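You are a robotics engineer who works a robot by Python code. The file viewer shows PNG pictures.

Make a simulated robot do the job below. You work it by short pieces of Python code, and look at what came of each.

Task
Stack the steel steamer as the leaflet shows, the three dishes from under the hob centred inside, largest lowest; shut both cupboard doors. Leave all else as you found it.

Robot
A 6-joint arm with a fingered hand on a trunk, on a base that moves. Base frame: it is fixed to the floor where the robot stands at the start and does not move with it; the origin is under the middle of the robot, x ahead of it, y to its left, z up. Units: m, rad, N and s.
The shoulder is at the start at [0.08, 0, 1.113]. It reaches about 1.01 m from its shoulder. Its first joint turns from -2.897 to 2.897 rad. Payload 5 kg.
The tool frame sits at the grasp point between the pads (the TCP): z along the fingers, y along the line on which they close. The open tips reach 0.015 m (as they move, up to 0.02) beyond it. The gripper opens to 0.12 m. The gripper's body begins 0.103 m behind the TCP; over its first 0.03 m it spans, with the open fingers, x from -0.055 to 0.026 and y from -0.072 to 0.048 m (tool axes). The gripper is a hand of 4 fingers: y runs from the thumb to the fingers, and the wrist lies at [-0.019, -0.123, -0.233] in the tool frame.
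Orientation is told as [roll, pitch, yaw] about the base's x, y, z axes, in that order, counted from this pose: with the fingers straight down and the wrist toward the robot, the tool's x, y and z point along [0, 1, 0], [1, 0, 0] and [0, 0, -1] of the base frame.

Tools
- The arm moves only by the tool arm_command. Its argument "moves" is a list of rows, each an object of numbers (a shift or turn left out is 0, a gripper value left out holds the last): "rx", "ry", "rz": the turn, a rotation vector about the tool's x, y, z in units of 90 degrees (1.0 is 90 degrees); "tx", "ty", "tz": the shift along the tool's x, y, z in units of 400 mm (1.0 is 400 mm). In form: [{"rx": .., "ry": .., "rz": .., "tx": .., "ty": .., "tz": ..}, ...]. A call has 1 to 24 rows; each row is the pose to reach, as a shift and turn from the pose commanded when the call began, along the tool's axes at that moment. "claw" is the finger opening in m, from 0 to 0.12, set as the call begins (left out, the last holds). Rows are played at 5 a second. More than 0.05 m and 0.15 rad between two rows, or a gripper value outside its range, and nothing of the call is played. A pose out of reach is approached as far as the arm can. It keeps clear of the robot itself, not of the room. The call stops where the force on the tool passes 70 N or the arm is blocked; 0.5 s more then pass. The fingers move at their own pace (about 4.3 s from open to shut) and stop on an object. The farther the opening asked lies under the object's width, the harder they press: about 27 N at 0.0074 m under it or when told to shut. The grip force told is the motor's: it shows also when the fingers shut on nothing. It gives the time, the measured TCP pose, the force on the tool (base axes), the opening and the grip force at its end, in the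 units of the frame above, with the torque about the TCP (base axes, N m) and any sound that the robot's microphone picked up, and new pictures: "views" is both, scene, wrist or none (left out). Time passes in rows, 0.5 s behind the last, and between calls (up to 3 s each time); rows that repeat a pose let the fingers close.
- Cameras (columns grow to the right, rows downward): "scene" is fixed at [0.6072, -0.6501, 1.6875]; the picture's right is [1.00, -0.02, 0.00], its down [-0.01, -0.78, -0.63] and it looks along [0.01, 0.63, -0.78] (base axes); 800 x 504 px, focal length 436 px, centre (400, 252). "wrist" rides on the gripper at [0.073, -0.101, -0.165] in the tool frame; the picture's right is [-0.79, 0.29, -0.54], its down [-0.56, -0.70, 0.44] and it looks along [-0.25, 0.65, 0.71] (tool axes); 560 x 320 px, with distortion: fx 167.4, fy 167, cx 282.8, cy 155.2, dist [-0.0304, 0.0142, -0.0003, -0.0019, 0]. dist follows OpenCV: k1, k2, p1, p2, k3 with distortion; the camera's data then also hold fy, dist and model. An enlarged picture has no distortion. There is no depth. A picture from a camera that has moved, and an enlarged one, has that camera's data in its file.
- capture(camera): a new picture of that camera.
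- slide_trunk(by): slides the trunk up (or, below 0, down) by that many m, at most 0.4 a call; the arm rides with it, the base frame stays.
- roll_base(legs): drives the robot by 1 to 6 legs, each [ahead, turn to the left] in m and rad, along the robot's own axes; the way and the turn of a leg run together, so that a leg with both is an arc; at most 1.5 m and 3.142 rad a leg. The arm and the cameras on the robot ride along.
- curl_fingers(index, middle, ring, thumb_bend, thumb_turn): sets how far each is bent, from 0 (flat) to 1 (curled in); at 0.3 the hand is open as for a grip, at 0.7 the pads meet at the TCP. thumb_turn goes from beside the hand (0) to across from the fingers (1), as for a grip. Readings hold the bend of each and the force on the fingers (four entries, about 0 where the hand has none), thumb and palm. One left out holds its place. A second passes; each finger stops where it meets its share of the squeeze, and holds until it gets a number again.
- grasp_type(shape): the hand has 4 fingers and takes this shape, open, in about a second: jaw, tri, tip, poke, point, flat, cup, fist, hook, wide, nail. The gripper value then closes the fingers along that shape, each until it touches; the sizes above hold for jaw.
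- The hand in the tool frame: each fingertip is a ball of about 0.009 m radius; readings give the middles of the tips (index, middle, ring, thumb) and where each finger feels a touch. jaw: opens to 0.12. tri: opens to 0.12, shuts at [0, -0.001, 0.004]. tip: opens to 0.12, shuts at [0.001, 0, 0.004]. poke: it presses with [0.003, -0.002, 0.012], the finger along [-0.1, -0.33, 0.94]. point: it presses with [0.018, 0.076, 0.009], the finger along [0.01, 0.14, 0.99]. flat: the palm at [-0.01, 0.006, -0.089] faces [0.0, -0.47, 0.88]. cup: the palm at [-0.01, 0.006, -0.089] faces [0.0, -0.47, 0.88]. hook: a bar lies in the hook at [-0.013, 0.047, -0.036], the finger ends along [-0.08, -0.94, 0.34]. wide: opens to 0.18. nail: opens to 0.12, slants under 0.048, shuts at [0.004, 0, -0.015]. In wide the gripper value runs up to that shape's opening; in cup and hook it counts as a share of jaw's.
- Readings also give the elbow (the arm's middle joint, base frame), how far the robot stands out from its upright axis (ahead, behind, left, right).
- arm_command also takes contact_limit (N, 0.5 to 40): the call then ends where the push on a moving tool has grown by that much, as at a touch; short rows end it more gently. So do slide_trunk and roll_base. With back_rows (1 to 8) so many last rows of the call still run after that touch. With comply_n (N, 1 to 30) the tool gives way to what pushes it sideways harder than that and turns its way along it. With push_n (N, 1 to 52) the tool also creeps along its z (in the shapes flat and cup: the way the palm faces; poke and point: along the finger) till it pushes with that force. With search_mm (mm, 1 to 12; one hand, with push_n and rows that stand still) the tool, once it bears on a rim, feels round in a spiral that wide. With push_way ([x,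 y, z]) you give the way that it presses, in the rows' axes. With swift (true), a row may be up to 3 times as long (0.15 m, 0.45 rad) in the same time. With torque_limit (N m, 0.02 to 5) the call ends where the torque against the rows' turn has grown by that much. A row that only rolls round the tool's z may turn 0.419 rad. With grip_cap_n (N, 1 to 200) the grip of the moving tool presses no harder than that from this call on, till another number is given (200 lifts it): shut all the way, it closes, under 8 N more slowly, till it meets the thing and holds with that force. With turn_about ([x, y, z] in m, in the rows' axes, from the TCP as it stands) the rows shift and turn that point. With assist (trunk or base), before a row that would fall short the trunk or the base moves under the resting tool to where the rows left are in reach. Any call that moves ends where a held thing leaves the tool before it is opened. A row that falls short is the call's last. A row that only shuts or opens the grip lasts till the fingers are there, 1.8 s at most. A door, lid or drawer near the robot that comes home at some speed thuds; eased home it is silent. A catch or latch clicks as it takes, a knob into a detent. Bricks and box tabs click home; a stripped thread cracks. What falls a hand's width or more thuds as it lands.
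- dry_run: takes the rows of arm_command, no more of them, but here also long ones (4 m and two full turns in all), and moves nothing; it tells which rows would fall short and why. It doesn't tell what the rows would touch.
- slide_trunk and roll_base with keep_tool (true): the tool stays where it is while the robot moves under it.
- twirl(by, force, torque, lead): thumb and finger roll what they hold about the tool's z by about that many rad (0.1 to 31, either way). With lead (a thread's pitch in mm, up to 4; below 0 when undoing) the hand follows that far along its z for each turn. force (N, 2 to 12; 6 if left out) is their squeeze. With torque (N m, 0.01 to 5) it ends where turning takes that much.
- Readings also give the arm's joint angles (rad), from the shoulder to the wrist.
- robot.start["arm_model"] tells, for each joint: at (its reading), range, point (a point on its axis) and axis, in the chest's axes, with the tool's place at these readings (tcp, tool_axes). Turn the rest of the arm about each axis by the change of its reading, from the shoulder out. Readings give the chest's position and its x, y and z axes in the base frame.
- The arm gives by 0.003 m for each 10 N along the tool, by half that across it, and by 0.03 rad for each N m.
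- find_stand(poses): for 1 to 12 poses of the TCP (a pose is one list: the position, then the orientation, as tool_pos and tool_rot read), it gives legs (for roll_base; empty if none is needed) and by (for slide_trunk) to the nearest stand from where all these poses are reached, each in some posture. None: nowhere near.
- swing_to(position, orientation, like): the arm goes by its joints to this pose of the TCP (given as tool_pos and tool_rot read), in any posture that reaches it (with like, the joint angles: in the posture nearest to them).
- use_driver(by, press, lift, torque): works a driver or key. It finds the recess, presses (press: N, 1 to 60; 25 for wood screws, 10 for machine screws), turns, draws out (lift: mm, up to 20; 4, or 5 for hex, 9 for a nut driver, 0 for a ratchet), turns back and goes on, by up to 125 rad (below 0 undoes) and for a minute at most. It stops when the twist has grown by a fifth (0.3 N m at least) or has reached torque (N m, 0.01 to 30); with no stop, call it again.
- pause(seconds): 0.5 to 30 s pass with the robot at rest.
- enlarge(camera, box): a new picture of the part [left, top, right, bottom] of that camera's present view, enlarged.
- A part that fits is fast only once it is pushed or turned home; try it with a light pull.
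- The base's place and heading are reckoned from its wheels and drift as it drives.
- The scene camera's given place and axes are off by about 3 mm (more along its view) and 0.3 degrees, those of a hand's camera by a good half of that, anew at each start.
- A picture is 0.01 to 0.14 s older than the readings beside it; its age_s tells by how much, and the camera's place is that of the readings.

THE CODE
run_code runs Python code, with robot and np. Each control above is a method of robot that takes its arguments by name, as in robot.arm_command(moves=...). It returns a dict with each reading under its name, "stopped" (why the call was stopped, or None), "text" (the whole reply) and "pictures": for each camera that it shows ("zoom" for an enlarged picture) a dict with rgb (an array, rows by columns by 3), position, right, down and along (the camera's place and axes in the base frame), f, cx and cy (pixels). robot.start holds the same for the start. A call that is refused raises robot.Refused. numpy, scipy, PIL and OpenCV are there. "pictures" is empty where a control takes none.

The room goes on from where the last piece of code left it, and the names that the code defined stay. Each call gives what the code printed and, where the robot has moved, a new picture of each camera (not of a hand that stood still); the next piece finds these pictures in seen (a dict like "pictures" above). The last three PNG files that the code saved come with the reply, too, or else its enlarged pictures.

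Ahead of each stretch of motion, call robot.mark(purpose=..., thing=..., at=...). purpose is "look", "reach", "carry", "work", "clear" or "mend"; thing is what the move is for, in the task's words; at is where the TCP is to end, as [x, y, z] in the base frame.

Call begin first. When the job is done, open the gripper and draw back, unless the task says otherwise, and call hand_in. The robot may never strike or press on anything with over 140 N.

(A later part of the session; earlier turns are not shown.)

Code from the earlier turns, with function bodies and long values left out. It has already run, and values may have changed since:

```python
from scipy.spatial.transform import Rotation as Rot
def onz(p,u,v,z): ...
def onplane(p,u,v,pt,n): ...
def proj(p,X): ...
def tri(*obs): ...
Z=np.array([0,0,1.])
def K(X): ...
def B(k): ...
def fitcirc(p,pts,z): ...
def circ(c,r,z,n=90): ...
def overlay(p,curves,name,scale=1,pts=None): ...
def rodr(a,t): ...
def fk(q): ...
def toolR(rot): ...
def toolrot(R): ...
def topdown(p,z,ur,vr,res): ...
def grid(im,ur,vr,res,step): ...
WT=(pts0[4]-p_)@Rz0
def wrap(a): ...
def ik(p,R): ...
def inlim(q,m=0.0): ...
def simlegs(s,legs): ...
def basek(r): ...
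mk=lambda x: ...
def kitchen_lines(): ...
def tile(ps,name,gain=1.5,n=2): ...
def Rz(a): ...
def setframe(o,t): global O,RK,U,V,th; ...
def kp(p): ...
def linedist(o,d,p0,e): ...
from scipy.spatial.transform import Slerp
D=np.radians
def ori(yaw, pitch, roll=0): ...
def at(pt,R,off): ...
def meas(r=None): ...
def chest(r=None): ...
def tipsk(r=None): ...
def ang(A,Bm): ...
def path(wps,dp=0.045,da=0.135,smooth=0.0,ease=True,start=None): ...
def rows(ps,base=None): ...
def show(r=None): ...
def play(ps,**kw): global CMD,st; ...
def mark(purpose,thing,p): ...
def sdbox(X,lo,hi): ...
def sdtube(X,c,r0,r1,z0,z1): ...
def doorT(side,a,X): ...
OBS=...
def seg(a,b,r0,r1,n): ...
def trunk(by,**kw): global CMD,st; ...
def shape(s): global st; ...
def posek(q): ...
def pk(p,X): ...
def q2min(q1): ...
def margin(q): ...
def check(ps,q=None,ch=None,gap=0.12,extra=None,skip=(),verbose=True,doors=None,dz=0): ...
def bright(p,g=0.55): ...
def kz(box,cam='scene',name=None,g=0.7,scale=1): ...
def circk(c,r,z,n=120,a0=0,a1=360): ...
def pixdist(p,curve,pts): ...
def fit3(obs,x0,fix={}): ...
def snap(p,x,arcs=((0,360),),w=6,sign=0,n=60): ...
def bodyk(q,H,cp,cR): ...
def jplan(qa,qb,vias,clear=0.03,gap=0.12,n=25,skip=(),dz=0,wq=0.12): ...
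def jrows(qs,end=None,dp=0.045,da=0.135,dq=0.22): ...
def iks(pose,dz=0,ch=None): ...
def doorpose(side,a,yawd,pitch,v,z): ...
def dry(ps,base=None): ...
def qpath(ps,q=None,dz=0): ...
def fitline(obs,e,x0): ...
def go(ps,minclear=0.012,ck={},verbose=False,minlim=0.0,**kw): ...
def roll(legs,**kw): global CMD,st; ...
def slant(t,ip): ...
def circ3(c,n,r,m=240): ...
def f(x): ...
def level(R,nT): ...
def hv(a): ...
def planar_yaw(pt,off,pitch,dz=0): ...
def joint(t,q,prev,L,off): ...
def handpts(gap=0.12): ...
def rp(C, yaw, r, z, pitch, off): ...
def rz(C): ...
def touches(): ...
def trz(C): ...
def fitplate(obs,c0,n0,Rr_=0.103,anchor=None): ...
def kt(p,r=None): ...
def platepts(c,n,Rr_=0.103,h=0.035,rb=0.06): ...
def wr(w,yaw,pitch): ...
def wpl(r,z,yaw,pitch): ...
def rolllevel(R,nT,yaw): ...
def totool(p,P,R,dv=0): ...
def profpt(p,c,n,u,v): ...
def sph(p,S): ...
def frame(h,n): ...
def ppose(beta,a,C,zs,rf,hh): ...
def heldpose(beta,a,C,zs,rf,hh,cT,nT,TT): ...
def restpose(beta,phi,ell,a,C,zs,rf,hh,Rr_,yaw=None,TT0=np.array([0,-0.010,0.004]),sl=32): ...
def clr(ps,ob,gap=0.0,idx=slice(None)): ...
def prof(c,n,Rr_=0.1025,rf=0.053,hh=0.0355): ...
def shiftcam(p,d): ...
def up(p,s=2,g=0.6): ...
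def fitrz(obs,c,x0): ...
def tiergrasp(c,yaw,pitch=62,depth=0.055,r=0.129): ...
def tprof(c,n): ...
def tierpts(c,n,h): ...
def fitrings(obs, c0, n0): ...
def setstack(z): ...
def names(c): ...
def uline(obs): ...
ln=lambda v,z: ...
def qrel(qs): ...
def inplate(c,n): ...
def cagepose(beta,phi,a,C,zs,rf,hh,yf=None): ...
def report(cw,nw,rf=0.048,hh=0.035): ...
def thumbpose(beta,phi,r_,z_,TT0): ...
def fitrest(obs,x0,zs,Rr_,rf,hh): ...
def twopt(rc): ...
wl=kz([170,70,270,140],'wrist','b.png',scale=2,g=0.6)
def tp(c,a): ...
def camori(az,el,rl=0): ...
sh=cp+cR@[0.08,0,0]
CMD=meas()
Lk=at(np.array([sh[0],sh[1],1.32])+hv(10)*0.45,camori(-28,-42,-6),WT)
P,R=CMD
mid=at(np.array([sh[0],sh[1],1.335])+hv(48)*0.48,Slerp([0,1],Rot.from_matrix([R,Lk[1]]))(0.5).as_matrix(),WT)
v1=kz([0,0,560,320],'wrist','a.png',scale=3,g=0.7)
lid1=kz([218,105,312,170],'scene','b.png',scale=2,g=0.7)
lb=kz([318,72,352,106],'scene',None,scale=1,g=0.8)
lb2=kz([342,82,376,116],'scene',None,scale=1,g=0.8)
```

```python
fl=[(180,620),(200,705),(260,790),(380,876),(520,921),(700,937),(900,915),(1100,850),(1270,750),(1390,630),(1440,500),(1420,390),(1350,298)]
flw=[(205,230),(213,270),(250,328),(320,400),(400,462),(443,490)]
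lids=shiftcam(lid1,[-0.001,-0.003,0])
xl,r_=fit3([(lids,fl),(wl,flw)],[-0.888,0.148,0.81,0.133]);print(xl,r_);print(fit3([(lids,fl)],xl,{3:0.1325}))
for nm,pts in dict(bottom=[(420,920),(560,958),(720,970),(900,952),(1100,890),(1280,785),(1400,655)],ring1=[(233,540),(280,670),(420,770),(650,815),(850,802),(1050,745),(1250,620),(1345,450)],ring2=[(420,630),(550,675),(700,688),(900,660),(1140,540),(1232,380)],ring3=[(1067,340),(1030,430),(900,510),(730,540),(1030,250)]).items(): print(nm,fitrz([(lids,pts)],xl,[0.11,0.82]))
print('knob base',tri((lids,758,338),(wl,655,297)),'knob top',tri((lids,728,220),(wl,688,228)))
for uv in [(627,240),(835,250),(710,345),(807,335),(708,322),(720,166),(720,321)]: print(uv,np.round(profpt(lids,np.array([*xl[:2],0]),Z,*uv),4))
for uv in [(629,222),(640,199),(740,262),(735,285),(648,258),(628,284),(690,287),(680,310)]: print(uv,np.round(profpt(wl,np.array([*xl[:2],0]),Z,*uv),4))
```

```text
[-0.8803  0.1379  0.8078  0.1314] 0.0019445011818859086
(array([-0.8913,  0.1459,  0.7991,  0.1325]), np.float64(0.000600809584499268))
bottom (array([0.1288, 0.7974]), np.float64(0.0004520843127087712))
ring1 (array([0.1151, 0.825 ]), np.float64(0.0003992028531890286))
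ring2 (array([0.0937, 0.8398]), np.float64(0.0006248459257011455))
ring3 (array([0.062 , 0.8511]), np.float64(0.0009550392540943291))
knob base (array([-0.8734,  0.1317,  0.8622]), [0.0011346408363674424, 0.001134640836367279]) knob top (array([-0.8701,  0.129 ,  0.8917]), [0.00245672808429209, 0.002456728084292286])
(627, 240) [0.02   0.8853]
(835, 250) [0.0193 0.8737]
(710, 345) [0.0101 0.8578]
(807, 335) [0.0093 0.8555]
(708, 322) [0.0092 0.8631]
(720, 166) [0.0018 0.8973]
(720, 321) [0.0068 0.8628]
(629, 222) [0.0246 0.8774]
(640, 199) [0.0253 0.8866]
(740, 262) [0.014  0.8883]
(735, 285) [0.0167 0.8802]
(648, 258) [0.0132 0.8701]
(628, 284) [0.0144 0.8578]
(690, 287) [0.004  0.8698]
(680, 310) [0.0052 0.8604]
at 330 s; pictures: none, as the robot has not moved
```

```python
OBS['side']=lambda X:sdbox(X,[0.98,-2.2,0],[1.7,0.6,1.15])
def swingq1(ang_,n):
    P,R=CMD;out=[]
    for a in np.linspace(0,ang_,n+1)[1:]:
        Q=Rot.from_rotvec(Z*D(a)).as_matrix();out.append((sh+Q@(P-sh),Q@R))
    return out
W=swingq1(-62,4)
mark('look','third dish',W[-1][0])
go(path(W,smooth=1),ck=dict(gap=0.03),minclear=0.02)
v4=kz([0,0,560,320],'wrist','a.png',scale=3,g=0.7)
```

```text
rows 17 clear 0.126 lim 0.28 step 0.07 would fall short: row 12, 13, 14, 15, 16, 17 (row 12: the arm would meet the robot's body; short by 0.014 m and 0.017 rad; no clear posture reaches the last pose from here; it does with the base -0.2 m ahead and 0.0 to the left; with assist the robot looks for a place from which the rows are in reach)
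0 [ 0.647 -0.447  1.146] [ 1.4   0.54  2.07 -0.25 -1.72  0.89] lim 0.29 step 0.04 side 0.301 doorR 0.306
1 [ 0.647 -0.491  1.146] [ 1.47  0.53  2.08 -0.25 -1.72  0.88] lim 0.29 step 0.07 side 0.301 doorR 0.312
2 [ 0.647 -0.535  1.146] [ 1.54  0.53  2.08 -0.25 -1.72  0.88] lim 0.29 step 0.07 side 0.302 doorR 0.320
3 [ 0.645 -0.58   1.146] [ 1.61  0.53  2.08 -0.25 -1.72  0.88] lim 0.29 step 0.07 side 0.305 self 0.315
4 [ 0.639 -0.623  1.146] [ 1.68  0.53  2.08 -0.25 -1.72  0.88] lim 0.29 step 0.07 self 0.302 side 0.312
5 [ 0.629 -0.666  1.146] [ 1.74  0.53  2.08 -0.25 -1.72  0.88] lim 0.28 step 0.07 self 0.288 side 0.323
6 [ 0.617 -0.709  1.146] [ 1.81  0.53  2.08 -0.25 -1.72  0.88] lim 0.29 step 0.07 self 0.275 side 0.336
7 [ 0.603 -0.751  1.146] [ 1.88  0.53  2.08 -0.25 -1.72  0.88] lim 0.29 step 0.07 self 0.263 side 0.351
8 [ 0.585 -0.791  1.146] [ 1.95  0.53  2.08 -0.25 -1.72  0.88] lim 0.29 step 0.07 self 0.251 side 0.370
9 [ 0.564 -0.83   1.146] [ 2.02  0.53  2.08 -0.25 -1.72  0.88] lim 0.28 step 0.07 self 0.238 doorR 0.389
10 [ 0.542 -0.868  1.146] [ 2.09  0.53  2.08 -0.25 -1.72  0.88] lim 0.29 step 0.07 self 0.224 doorR 0.400
11 [ 0.517 -0.905  1.146] [ 2.16  0.53  2.08 -0.25 -1.72  0.88] lim 0.29 step 0.07 self 0.208 doorR 0.412
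12 [ 0.488 -0.939  1.146] [ 2.23  0.53  2.08 -0.25 -1.72  0.88] lim 0.29 step 0.07 self 0.190 doorR 0.423
13 [ 0.458 -0.97   1.146] [ 2.3   0.53  2.08 -0.25 -1.72  0.88] lim 0.28 step 0.07 self 0.170 doorR 0.434
14 [ 0.426 -1.001  1.146] [ 2.36  0.53  2.08 -0.25 -1.72  0.88] lim 0.29 step 0.07 self 0.150 doorR 0.446
15 [ 0.4   -1.026  1.146] [ 2.42  0.54  2.07 -0.25 -1.72  0.89] lim 0.29 step 0.05 self 0.134 doorR 0.457
16 [ 0.388 -1.038  1.146] [ 2.45  0.54  2.06 -0.25 -1.71  0.89] lim 0.30 step 0.03 self 0.126 doorR 0.462
Traceback (most recent call last):
  File "code200", line 10, in <module>
    go(path(W,smooth=1),ck=dict(gap=0.03),minclear=0.02)
    ~~^^^^^^^^^^^^^^^^^^^^^^^^^^^^^^^^^^^^^^^^^^^^^^^^^^
  File "code53", line 7, in go
    if bad: raise RuntimeError('path not clear; nothing moved')
            ^^^^^^^^^^^^^^^^^^^^^^^^^^^^^^^^^^^^^^^^^^^^^^^^^^^
RuntimeError: path not clear; nothing moved
at 330 s; pictures: scene, wrist
```

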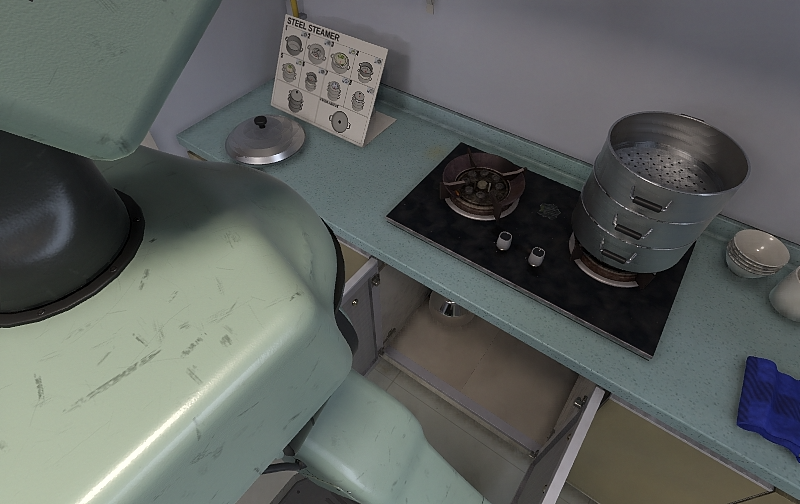

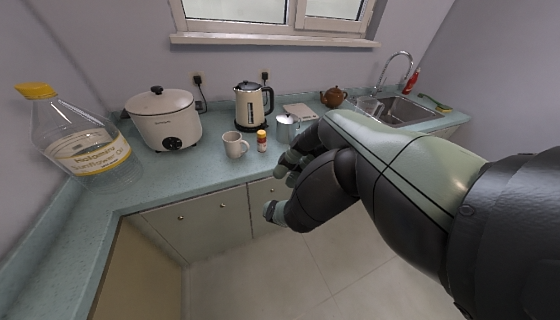

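```python
Lk2=at(np.array([sh[0],sh[1],1.42])+hv(-25)*0.58,camori(-84,-40,-3),WT)
mark('look','third dish',Lk2[0])
go(path([Lk2]),ck=dict(gap=0.03),minclear=0.05,minlim=0.05)
v4=kz([0,0,560,320],'wrist','a.png',scale=3,g=0.7)
```

```text
rows 13 clear 0.301 lim 0.22 step 0.09 every row is in reach
t 332.6 stop: None | p [ 0.6646 -0.9232  1.2591] err mm [9.5 2.7 2.8] deg [0.12 0.45 0.45] F [-0.1  0.3  0.4] T [ 0.01  0.05 -0.03] gap 0.0289 grip 0.1 ff [0.0, 0.1, 0.0, 0.1, 0.0, 0.1] q [1.962, 0.955, 0.0, 1.552, -0.565, -1.67, 1.148] chest z 1.3776
   > joints allow a turn about the tool's z of: [0.698, -1.222]
at 333 s; pictures: scene, wrist, a.png
```

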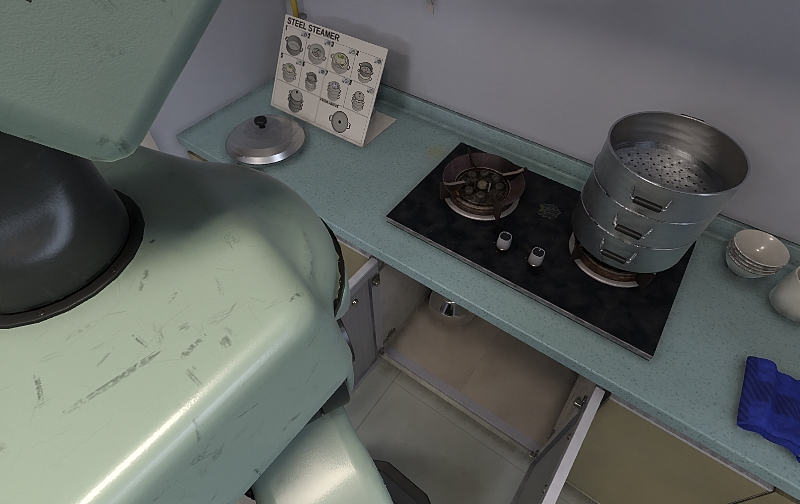

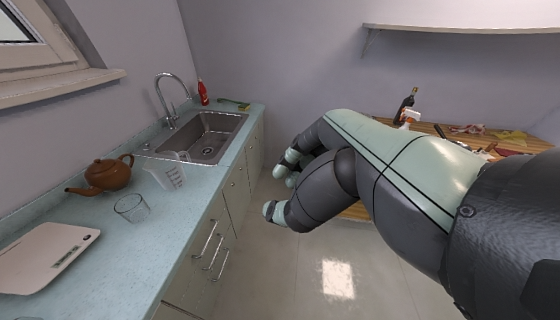

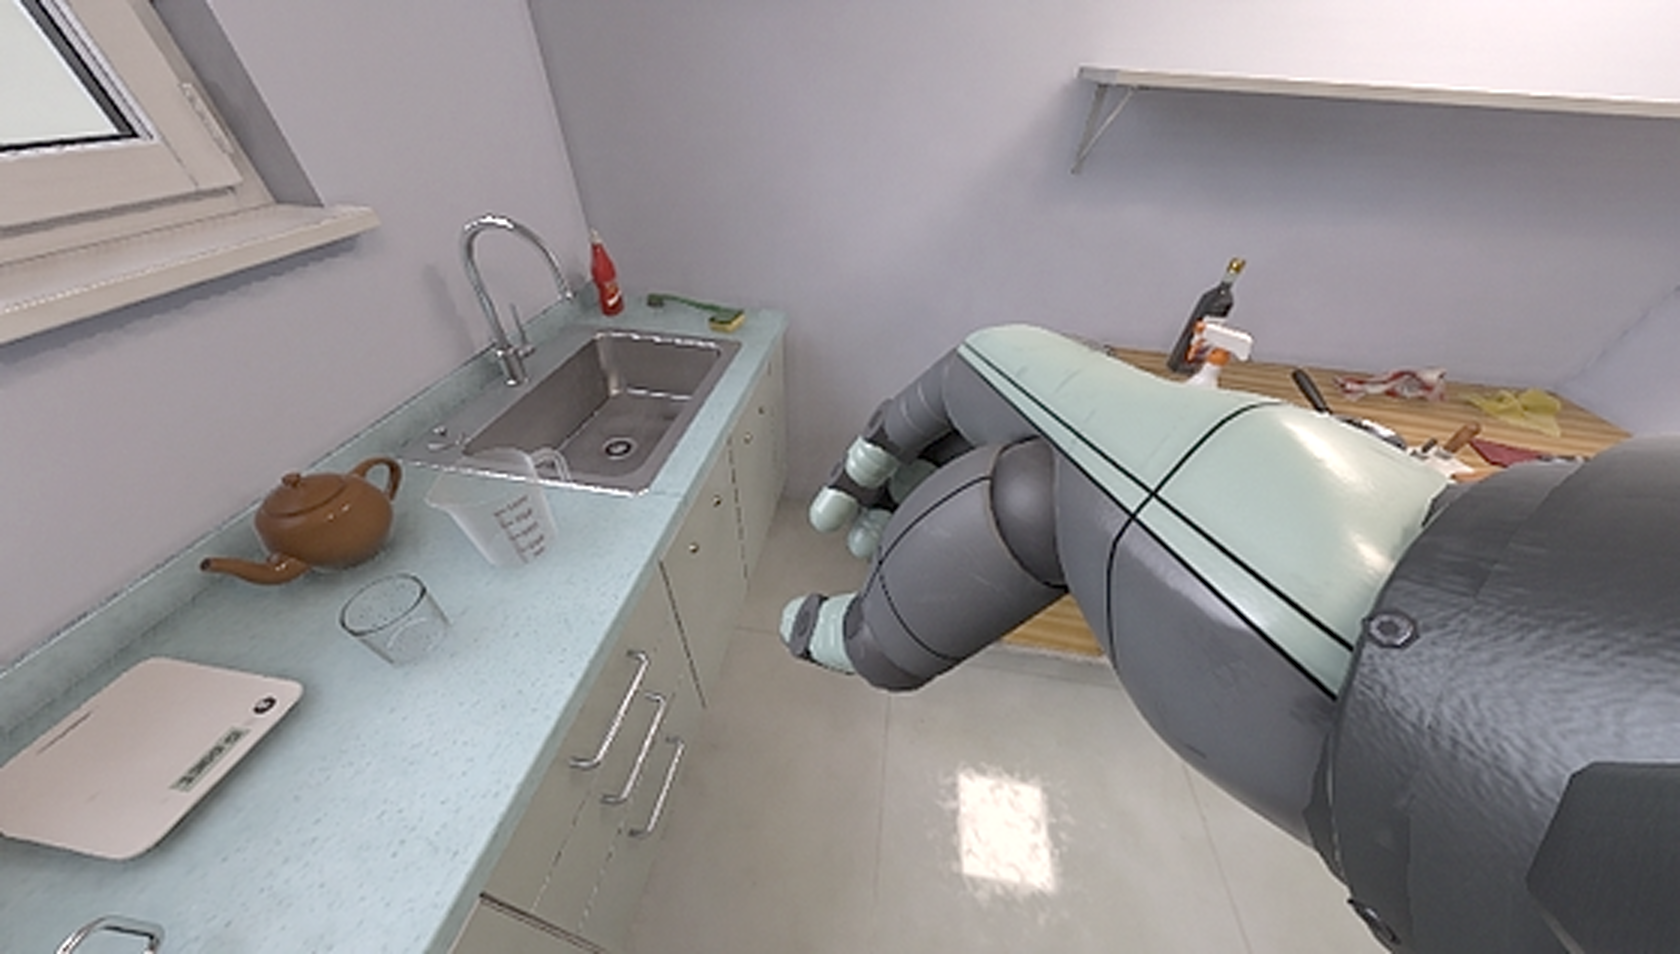

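```python
vs=kz([120,95,270,190],'wrist','b.png',scale=2,g=0.7)
Lk3=at(np.array([sh[0],sh[1],1.42])+hv(-29)*0.58,camori(-122,-46,-8),WT)
mark('look','third dish',Lk3[0])
go(path([Lk3]),ck=dict(gap=0.03),minclear=0.05,minlim=0.03)
v5=kz([0,0,560,320],'wrist','a.png',scale=3,g=0.7)
v6=kz([150,10,380,140],'wrist','c.png',scale=3,g=0.7)
```

```text
rows 6 clear 0.338 lim 0.02 step 0.08 every row is in reach
0 [ 0.639 -0.932  1.254] [ 1.98  0.93  1.6  -0.6  -1.71  1.17] lim 0.29 step 0.05 side 0.338 self 0.368
1 [ 0.611 -0.944  1.248] [ 1.99  0.92  1.61 -0.68 -1.78  1.23] lim 0.22 step 0.08 side 0.362 self 0.363
2 [ 0.583 -0.956  1.243] [ 2.    0.92  1.61 -0.75 -1.85  1.27] lim 0.16 step 0.07 self 0.360 side 0.386
3 [ 0.554 -0.968  1.238] [ 2.02  0.93  1.6  -0.82 -1.92  1.32] lim 0.09 step 0.07 self 0.357 side 0.410
4 [ 0.531 -0.977  1.234] [ 2.03  0.93  1.59 -0.86 -1.97  1.36] lim 0.04 step 0.05 self 0.350 side 0.430
5 [ 0.52  -0.982  1.232] [ 2.04  0.93  1.59 -0.88 -1.99  1.38] lim 0.02 step 0.02 self 0.341 side 0.440
Traceback (most recent call last):
  File "code202", line 5, in <module>
    go(path([Lk3]),ck=dict(gap=0.03),minclear=0.05,minlim=0.03)
    ~~^^^^^^^^^^^^^^^^^^^^^^^^^^^^^^^^^^^^^^^^^^^^^^^^^^^^^^^^^
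  File "code53", line 7, in go
    if bad: raise RuntimeError('path not clear; nothing moved')
            ^^^^^^^^^^^^^^^^^^^^^^^^^^^^^^^^^^^^^^^^^^^^^^^^^^^
RuntimeError: path not clear; nothing moved
at 333 s; pictures: scene, wrist, b.png
```

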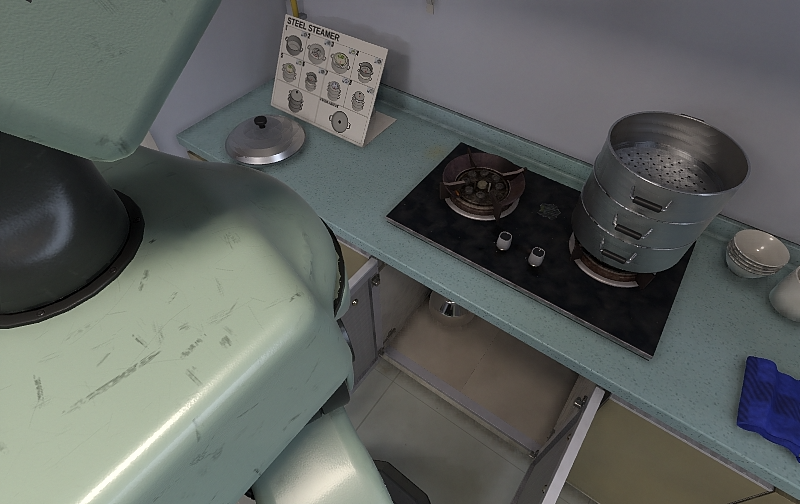

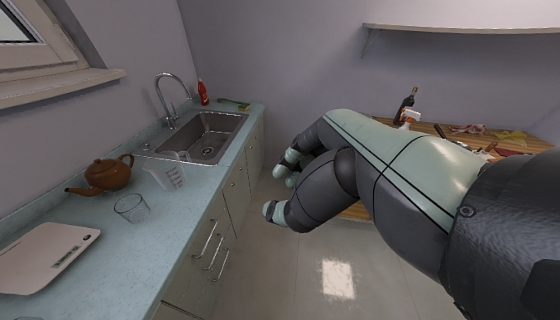

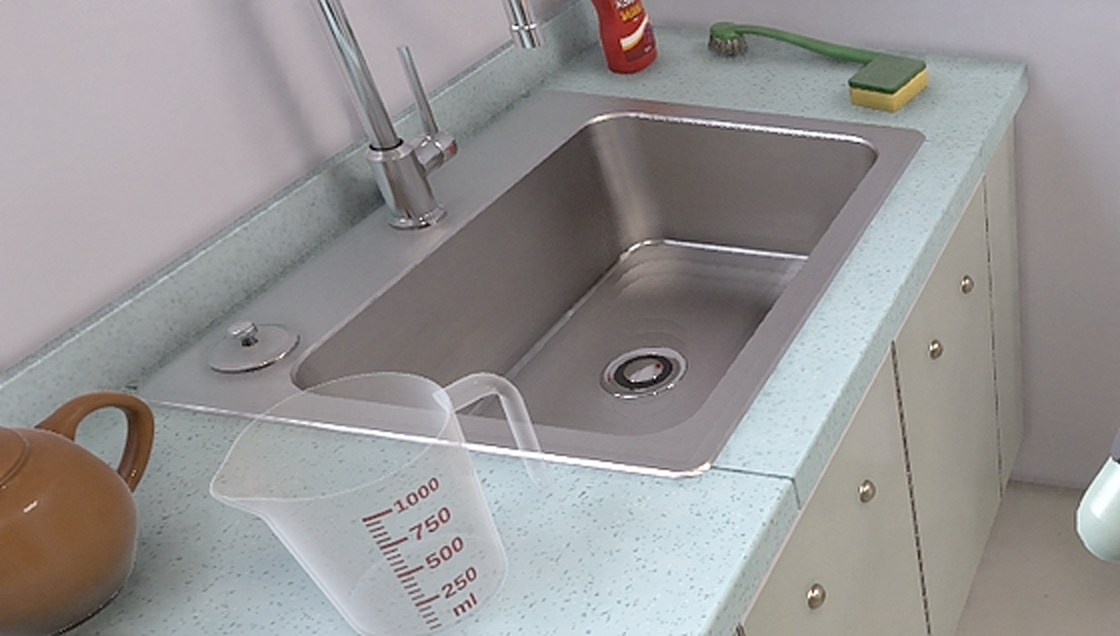

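```python
Lk3=at(np.array([sh[0],sh[1],1.41])+hv(-29)*0.60,camori(-118,-46,-6),WT)
go(path([Lk3]),ck=dict(gap=0.03),minclear=0.05,minlim=0.03)
v5=kz([0,0,560,320],'wrist','a.png',scale=3,g=0.7)
v6=kz([160,10,390,140],'wrist','c.png',scale=3,g=0.7)
```

```text
rows 6 clear 0.335 lim 0.10 step 0.07 every row is in reach
t 334.3 stop: None | p [ 0.558  -0.9903  1.2258] err mm [8.1 2.6 1. ] deg [-0.05  0.21  0.3 ] F [-0.6 -0.2  0.2] T [ 0.04 -0.05  0.03] gap 0.0289 grip 0.0 ff [0.0, 0.0, 0.0, 0.1, 0.0, 0.0] q [2.032, 0.963, 0.0, 1.48, -0.833, -1.908, 1.44] chest z 1.3776
   > joints allow a turn about the tool's z of: [0.175, -1.222]
at 334 s; pictures: scene, wrist, a.png, c.png
```

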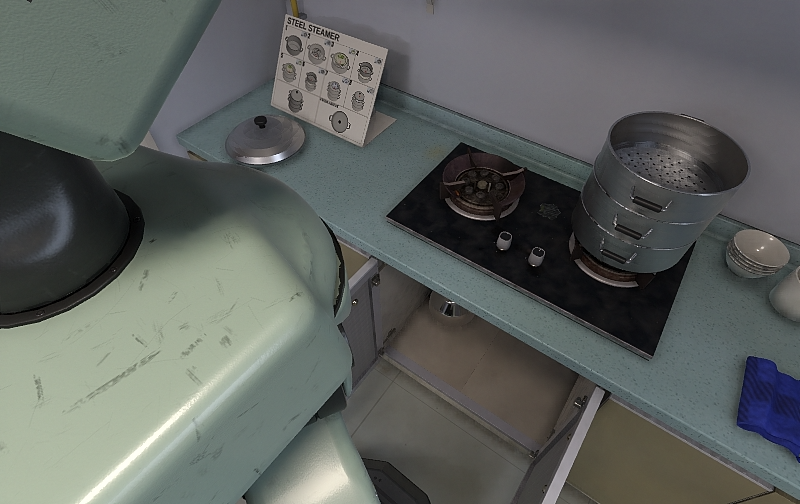

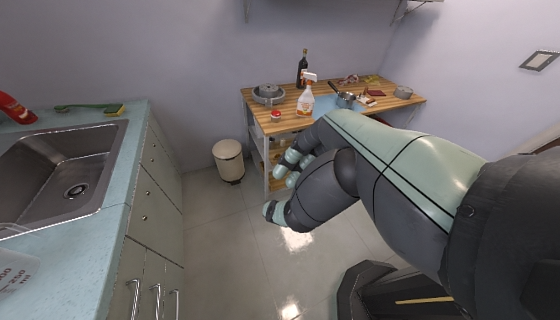

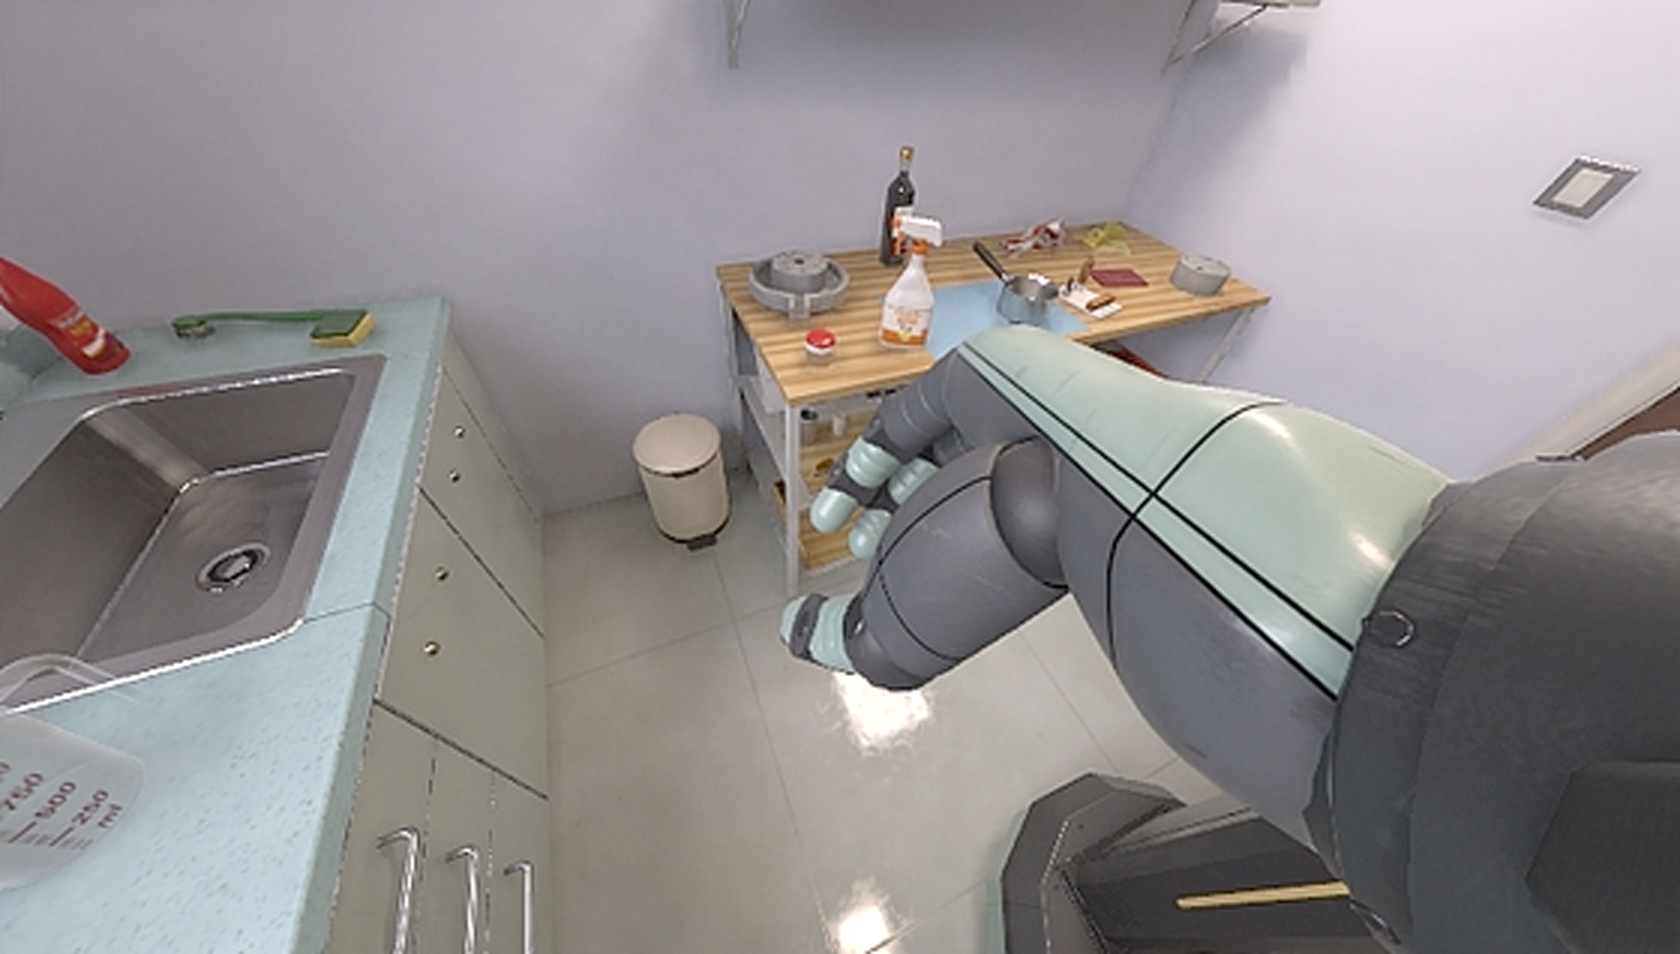

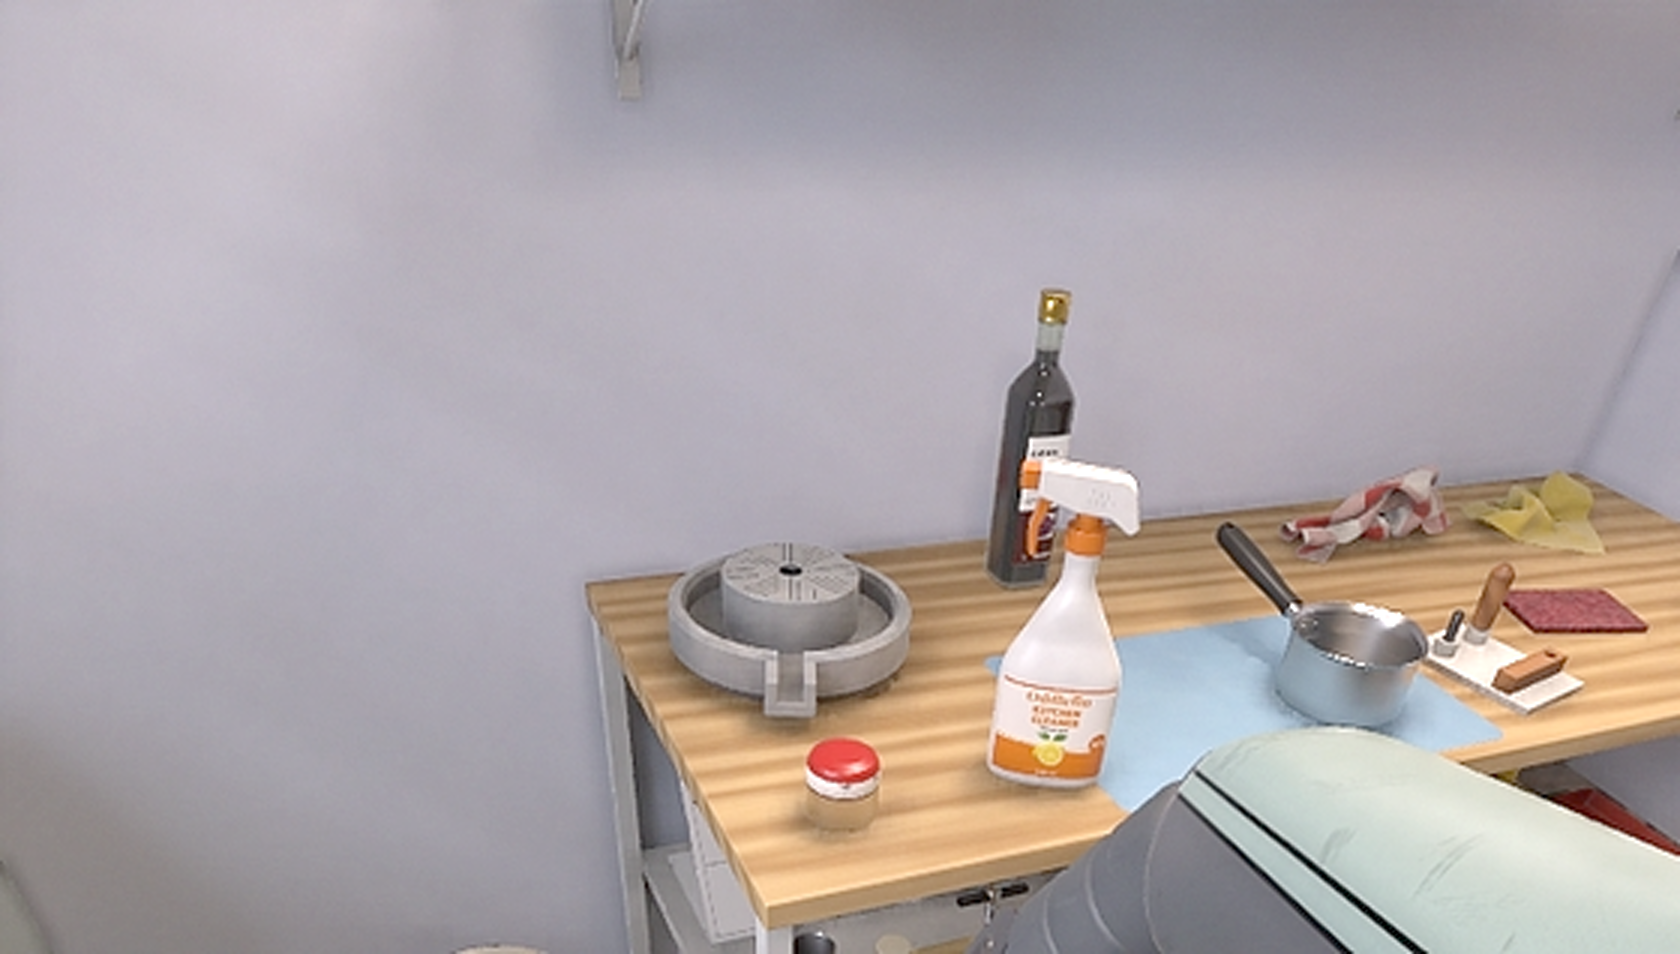

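```python
import inspect, os, glob
r=robot.capture(camera='scene')
p=r['pictures']['scene']
from PIL import Image
Image.fromarray(p['rgb']).resize((1600,1008),Image.LANCZOS).save('now_scene.png')
print(os.getcwd())
fs=sorted(glob.glob('*.png'),key=os.path.getmtime)
print(len(fs)); print(fs)
```

```text
/workdir/runs/start0
4
['b.png', 'a.png', 'c.png', 'now_scene.png']
at 334 s; pictures: now_scene.png
```

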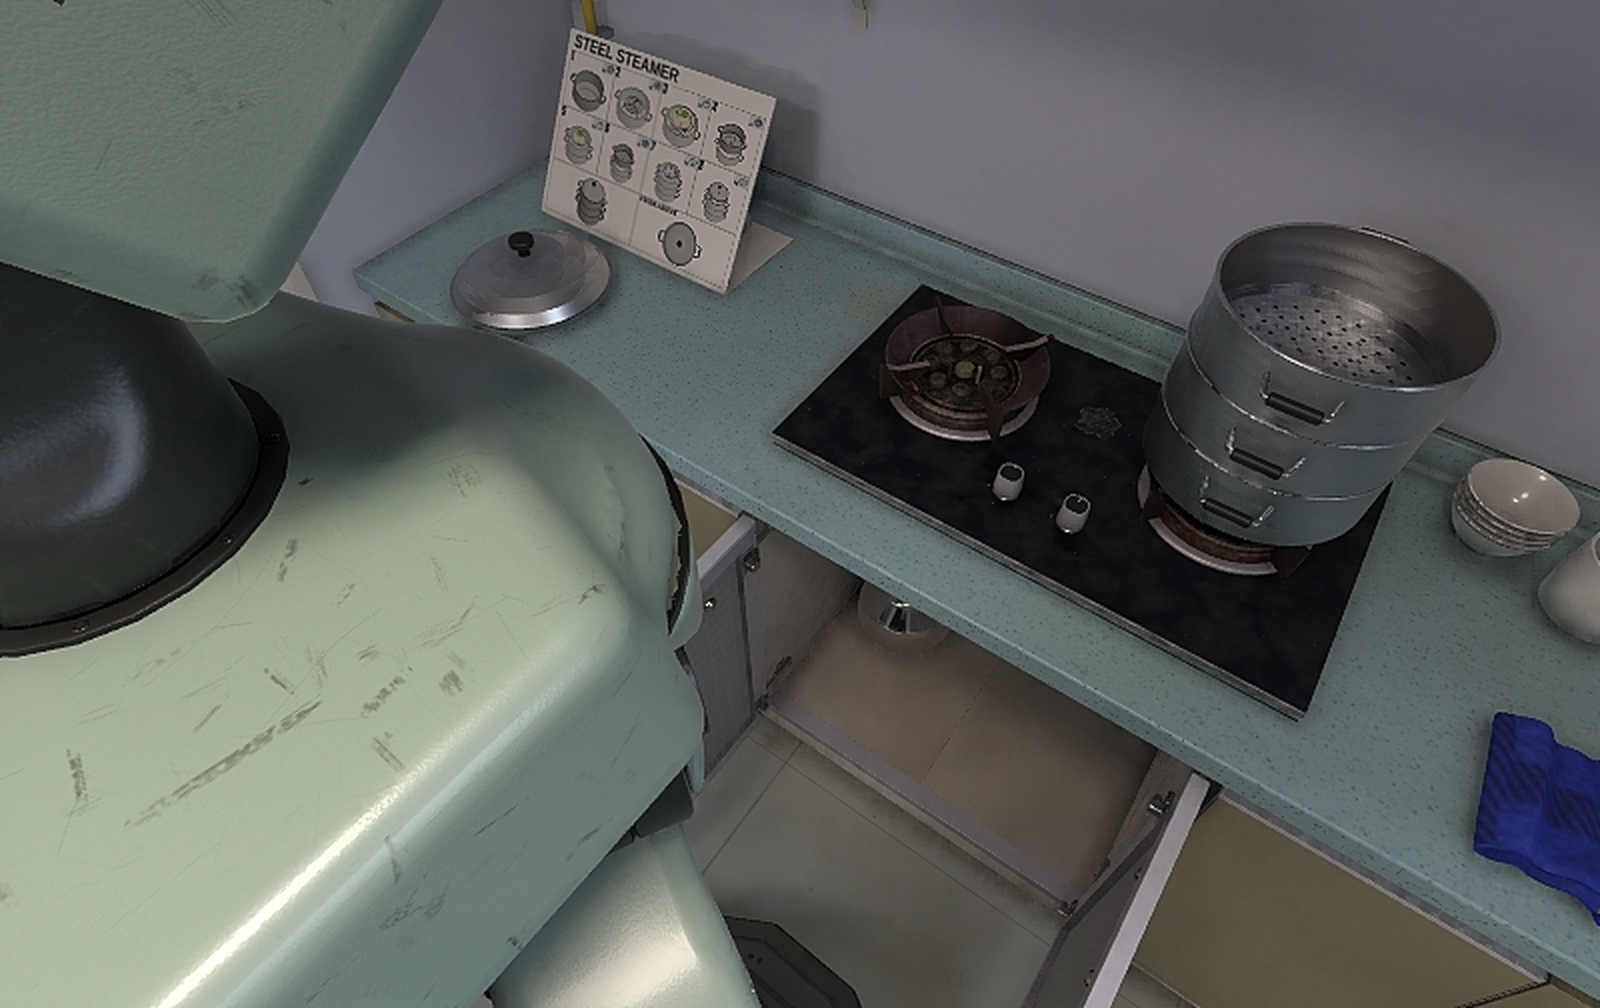

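```python
r=robot.enlarge(camera='scene',box=[262,10,402,150])
z=r['pictures']['zoom']['rgb']; print(z.shape)
Image.fromarray(z).resize((1500,1500),Image.LANCZOS).save('a.png')
s0=robot.start['pictures']
print(s0.keys())
Image.fromarray(s0['scene']['rgb']).resize((1600,1008),Image.LANCZOS).save('b.png')
Image.fromarray(s0['wrist']['rgb']).resize((1680,960),Image.LANCZOS).save('c.png')
print(robot.start['text'][:3000])
```

```text
(504, 800, 3)
dict_keys(['scene', 'wrist'])
clock: 0.0
tool_pos: [0.3498, -0.4073, 0.5411]
tool_rot: [0.0, -0.001, 0.0]
contact_force: [-0.5, 1.0, -0.2]
torque: [0.01, -0.01, 0.0]
finger_gap: 0.1196
gripper_force: 0.0
shape: jaw
bend: [0.3, 0.3, 0.3, 0.3, 0.97]
finger forces: [0.0, 0.1, 0.0, 0.1, 0.0, 0.1]
fingertips: [[0.0084, 0.068, 0.0039], [-0.0147, 0.0692, 0.0052], [-0.0362, 0.0689, 0.0004], [0.0002, -0.0692, 0.0021]]
joint angles: [1.241, 0.183, 0.0, 1.66, 0.606, -1.597, -1.147]
elbow: [0.1164, -0.1059, 0.7182]
trunk travel left (down, up): [-0.392, 0.448]
robot x, y, heading: [0.0003, 0.0006, -0.003]
stands out: [0.441, 0.296, 0.338, 0.478]
chest position: [-0.0002, 0.0, 1.1131]
chest axes: [[1.0, 0.0, 0.0], [0.0, 1.0, 0.0001], [0.0, -0.0001, 1.0]]
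at 334 s; pictures: a.png, b.png, c.png
```

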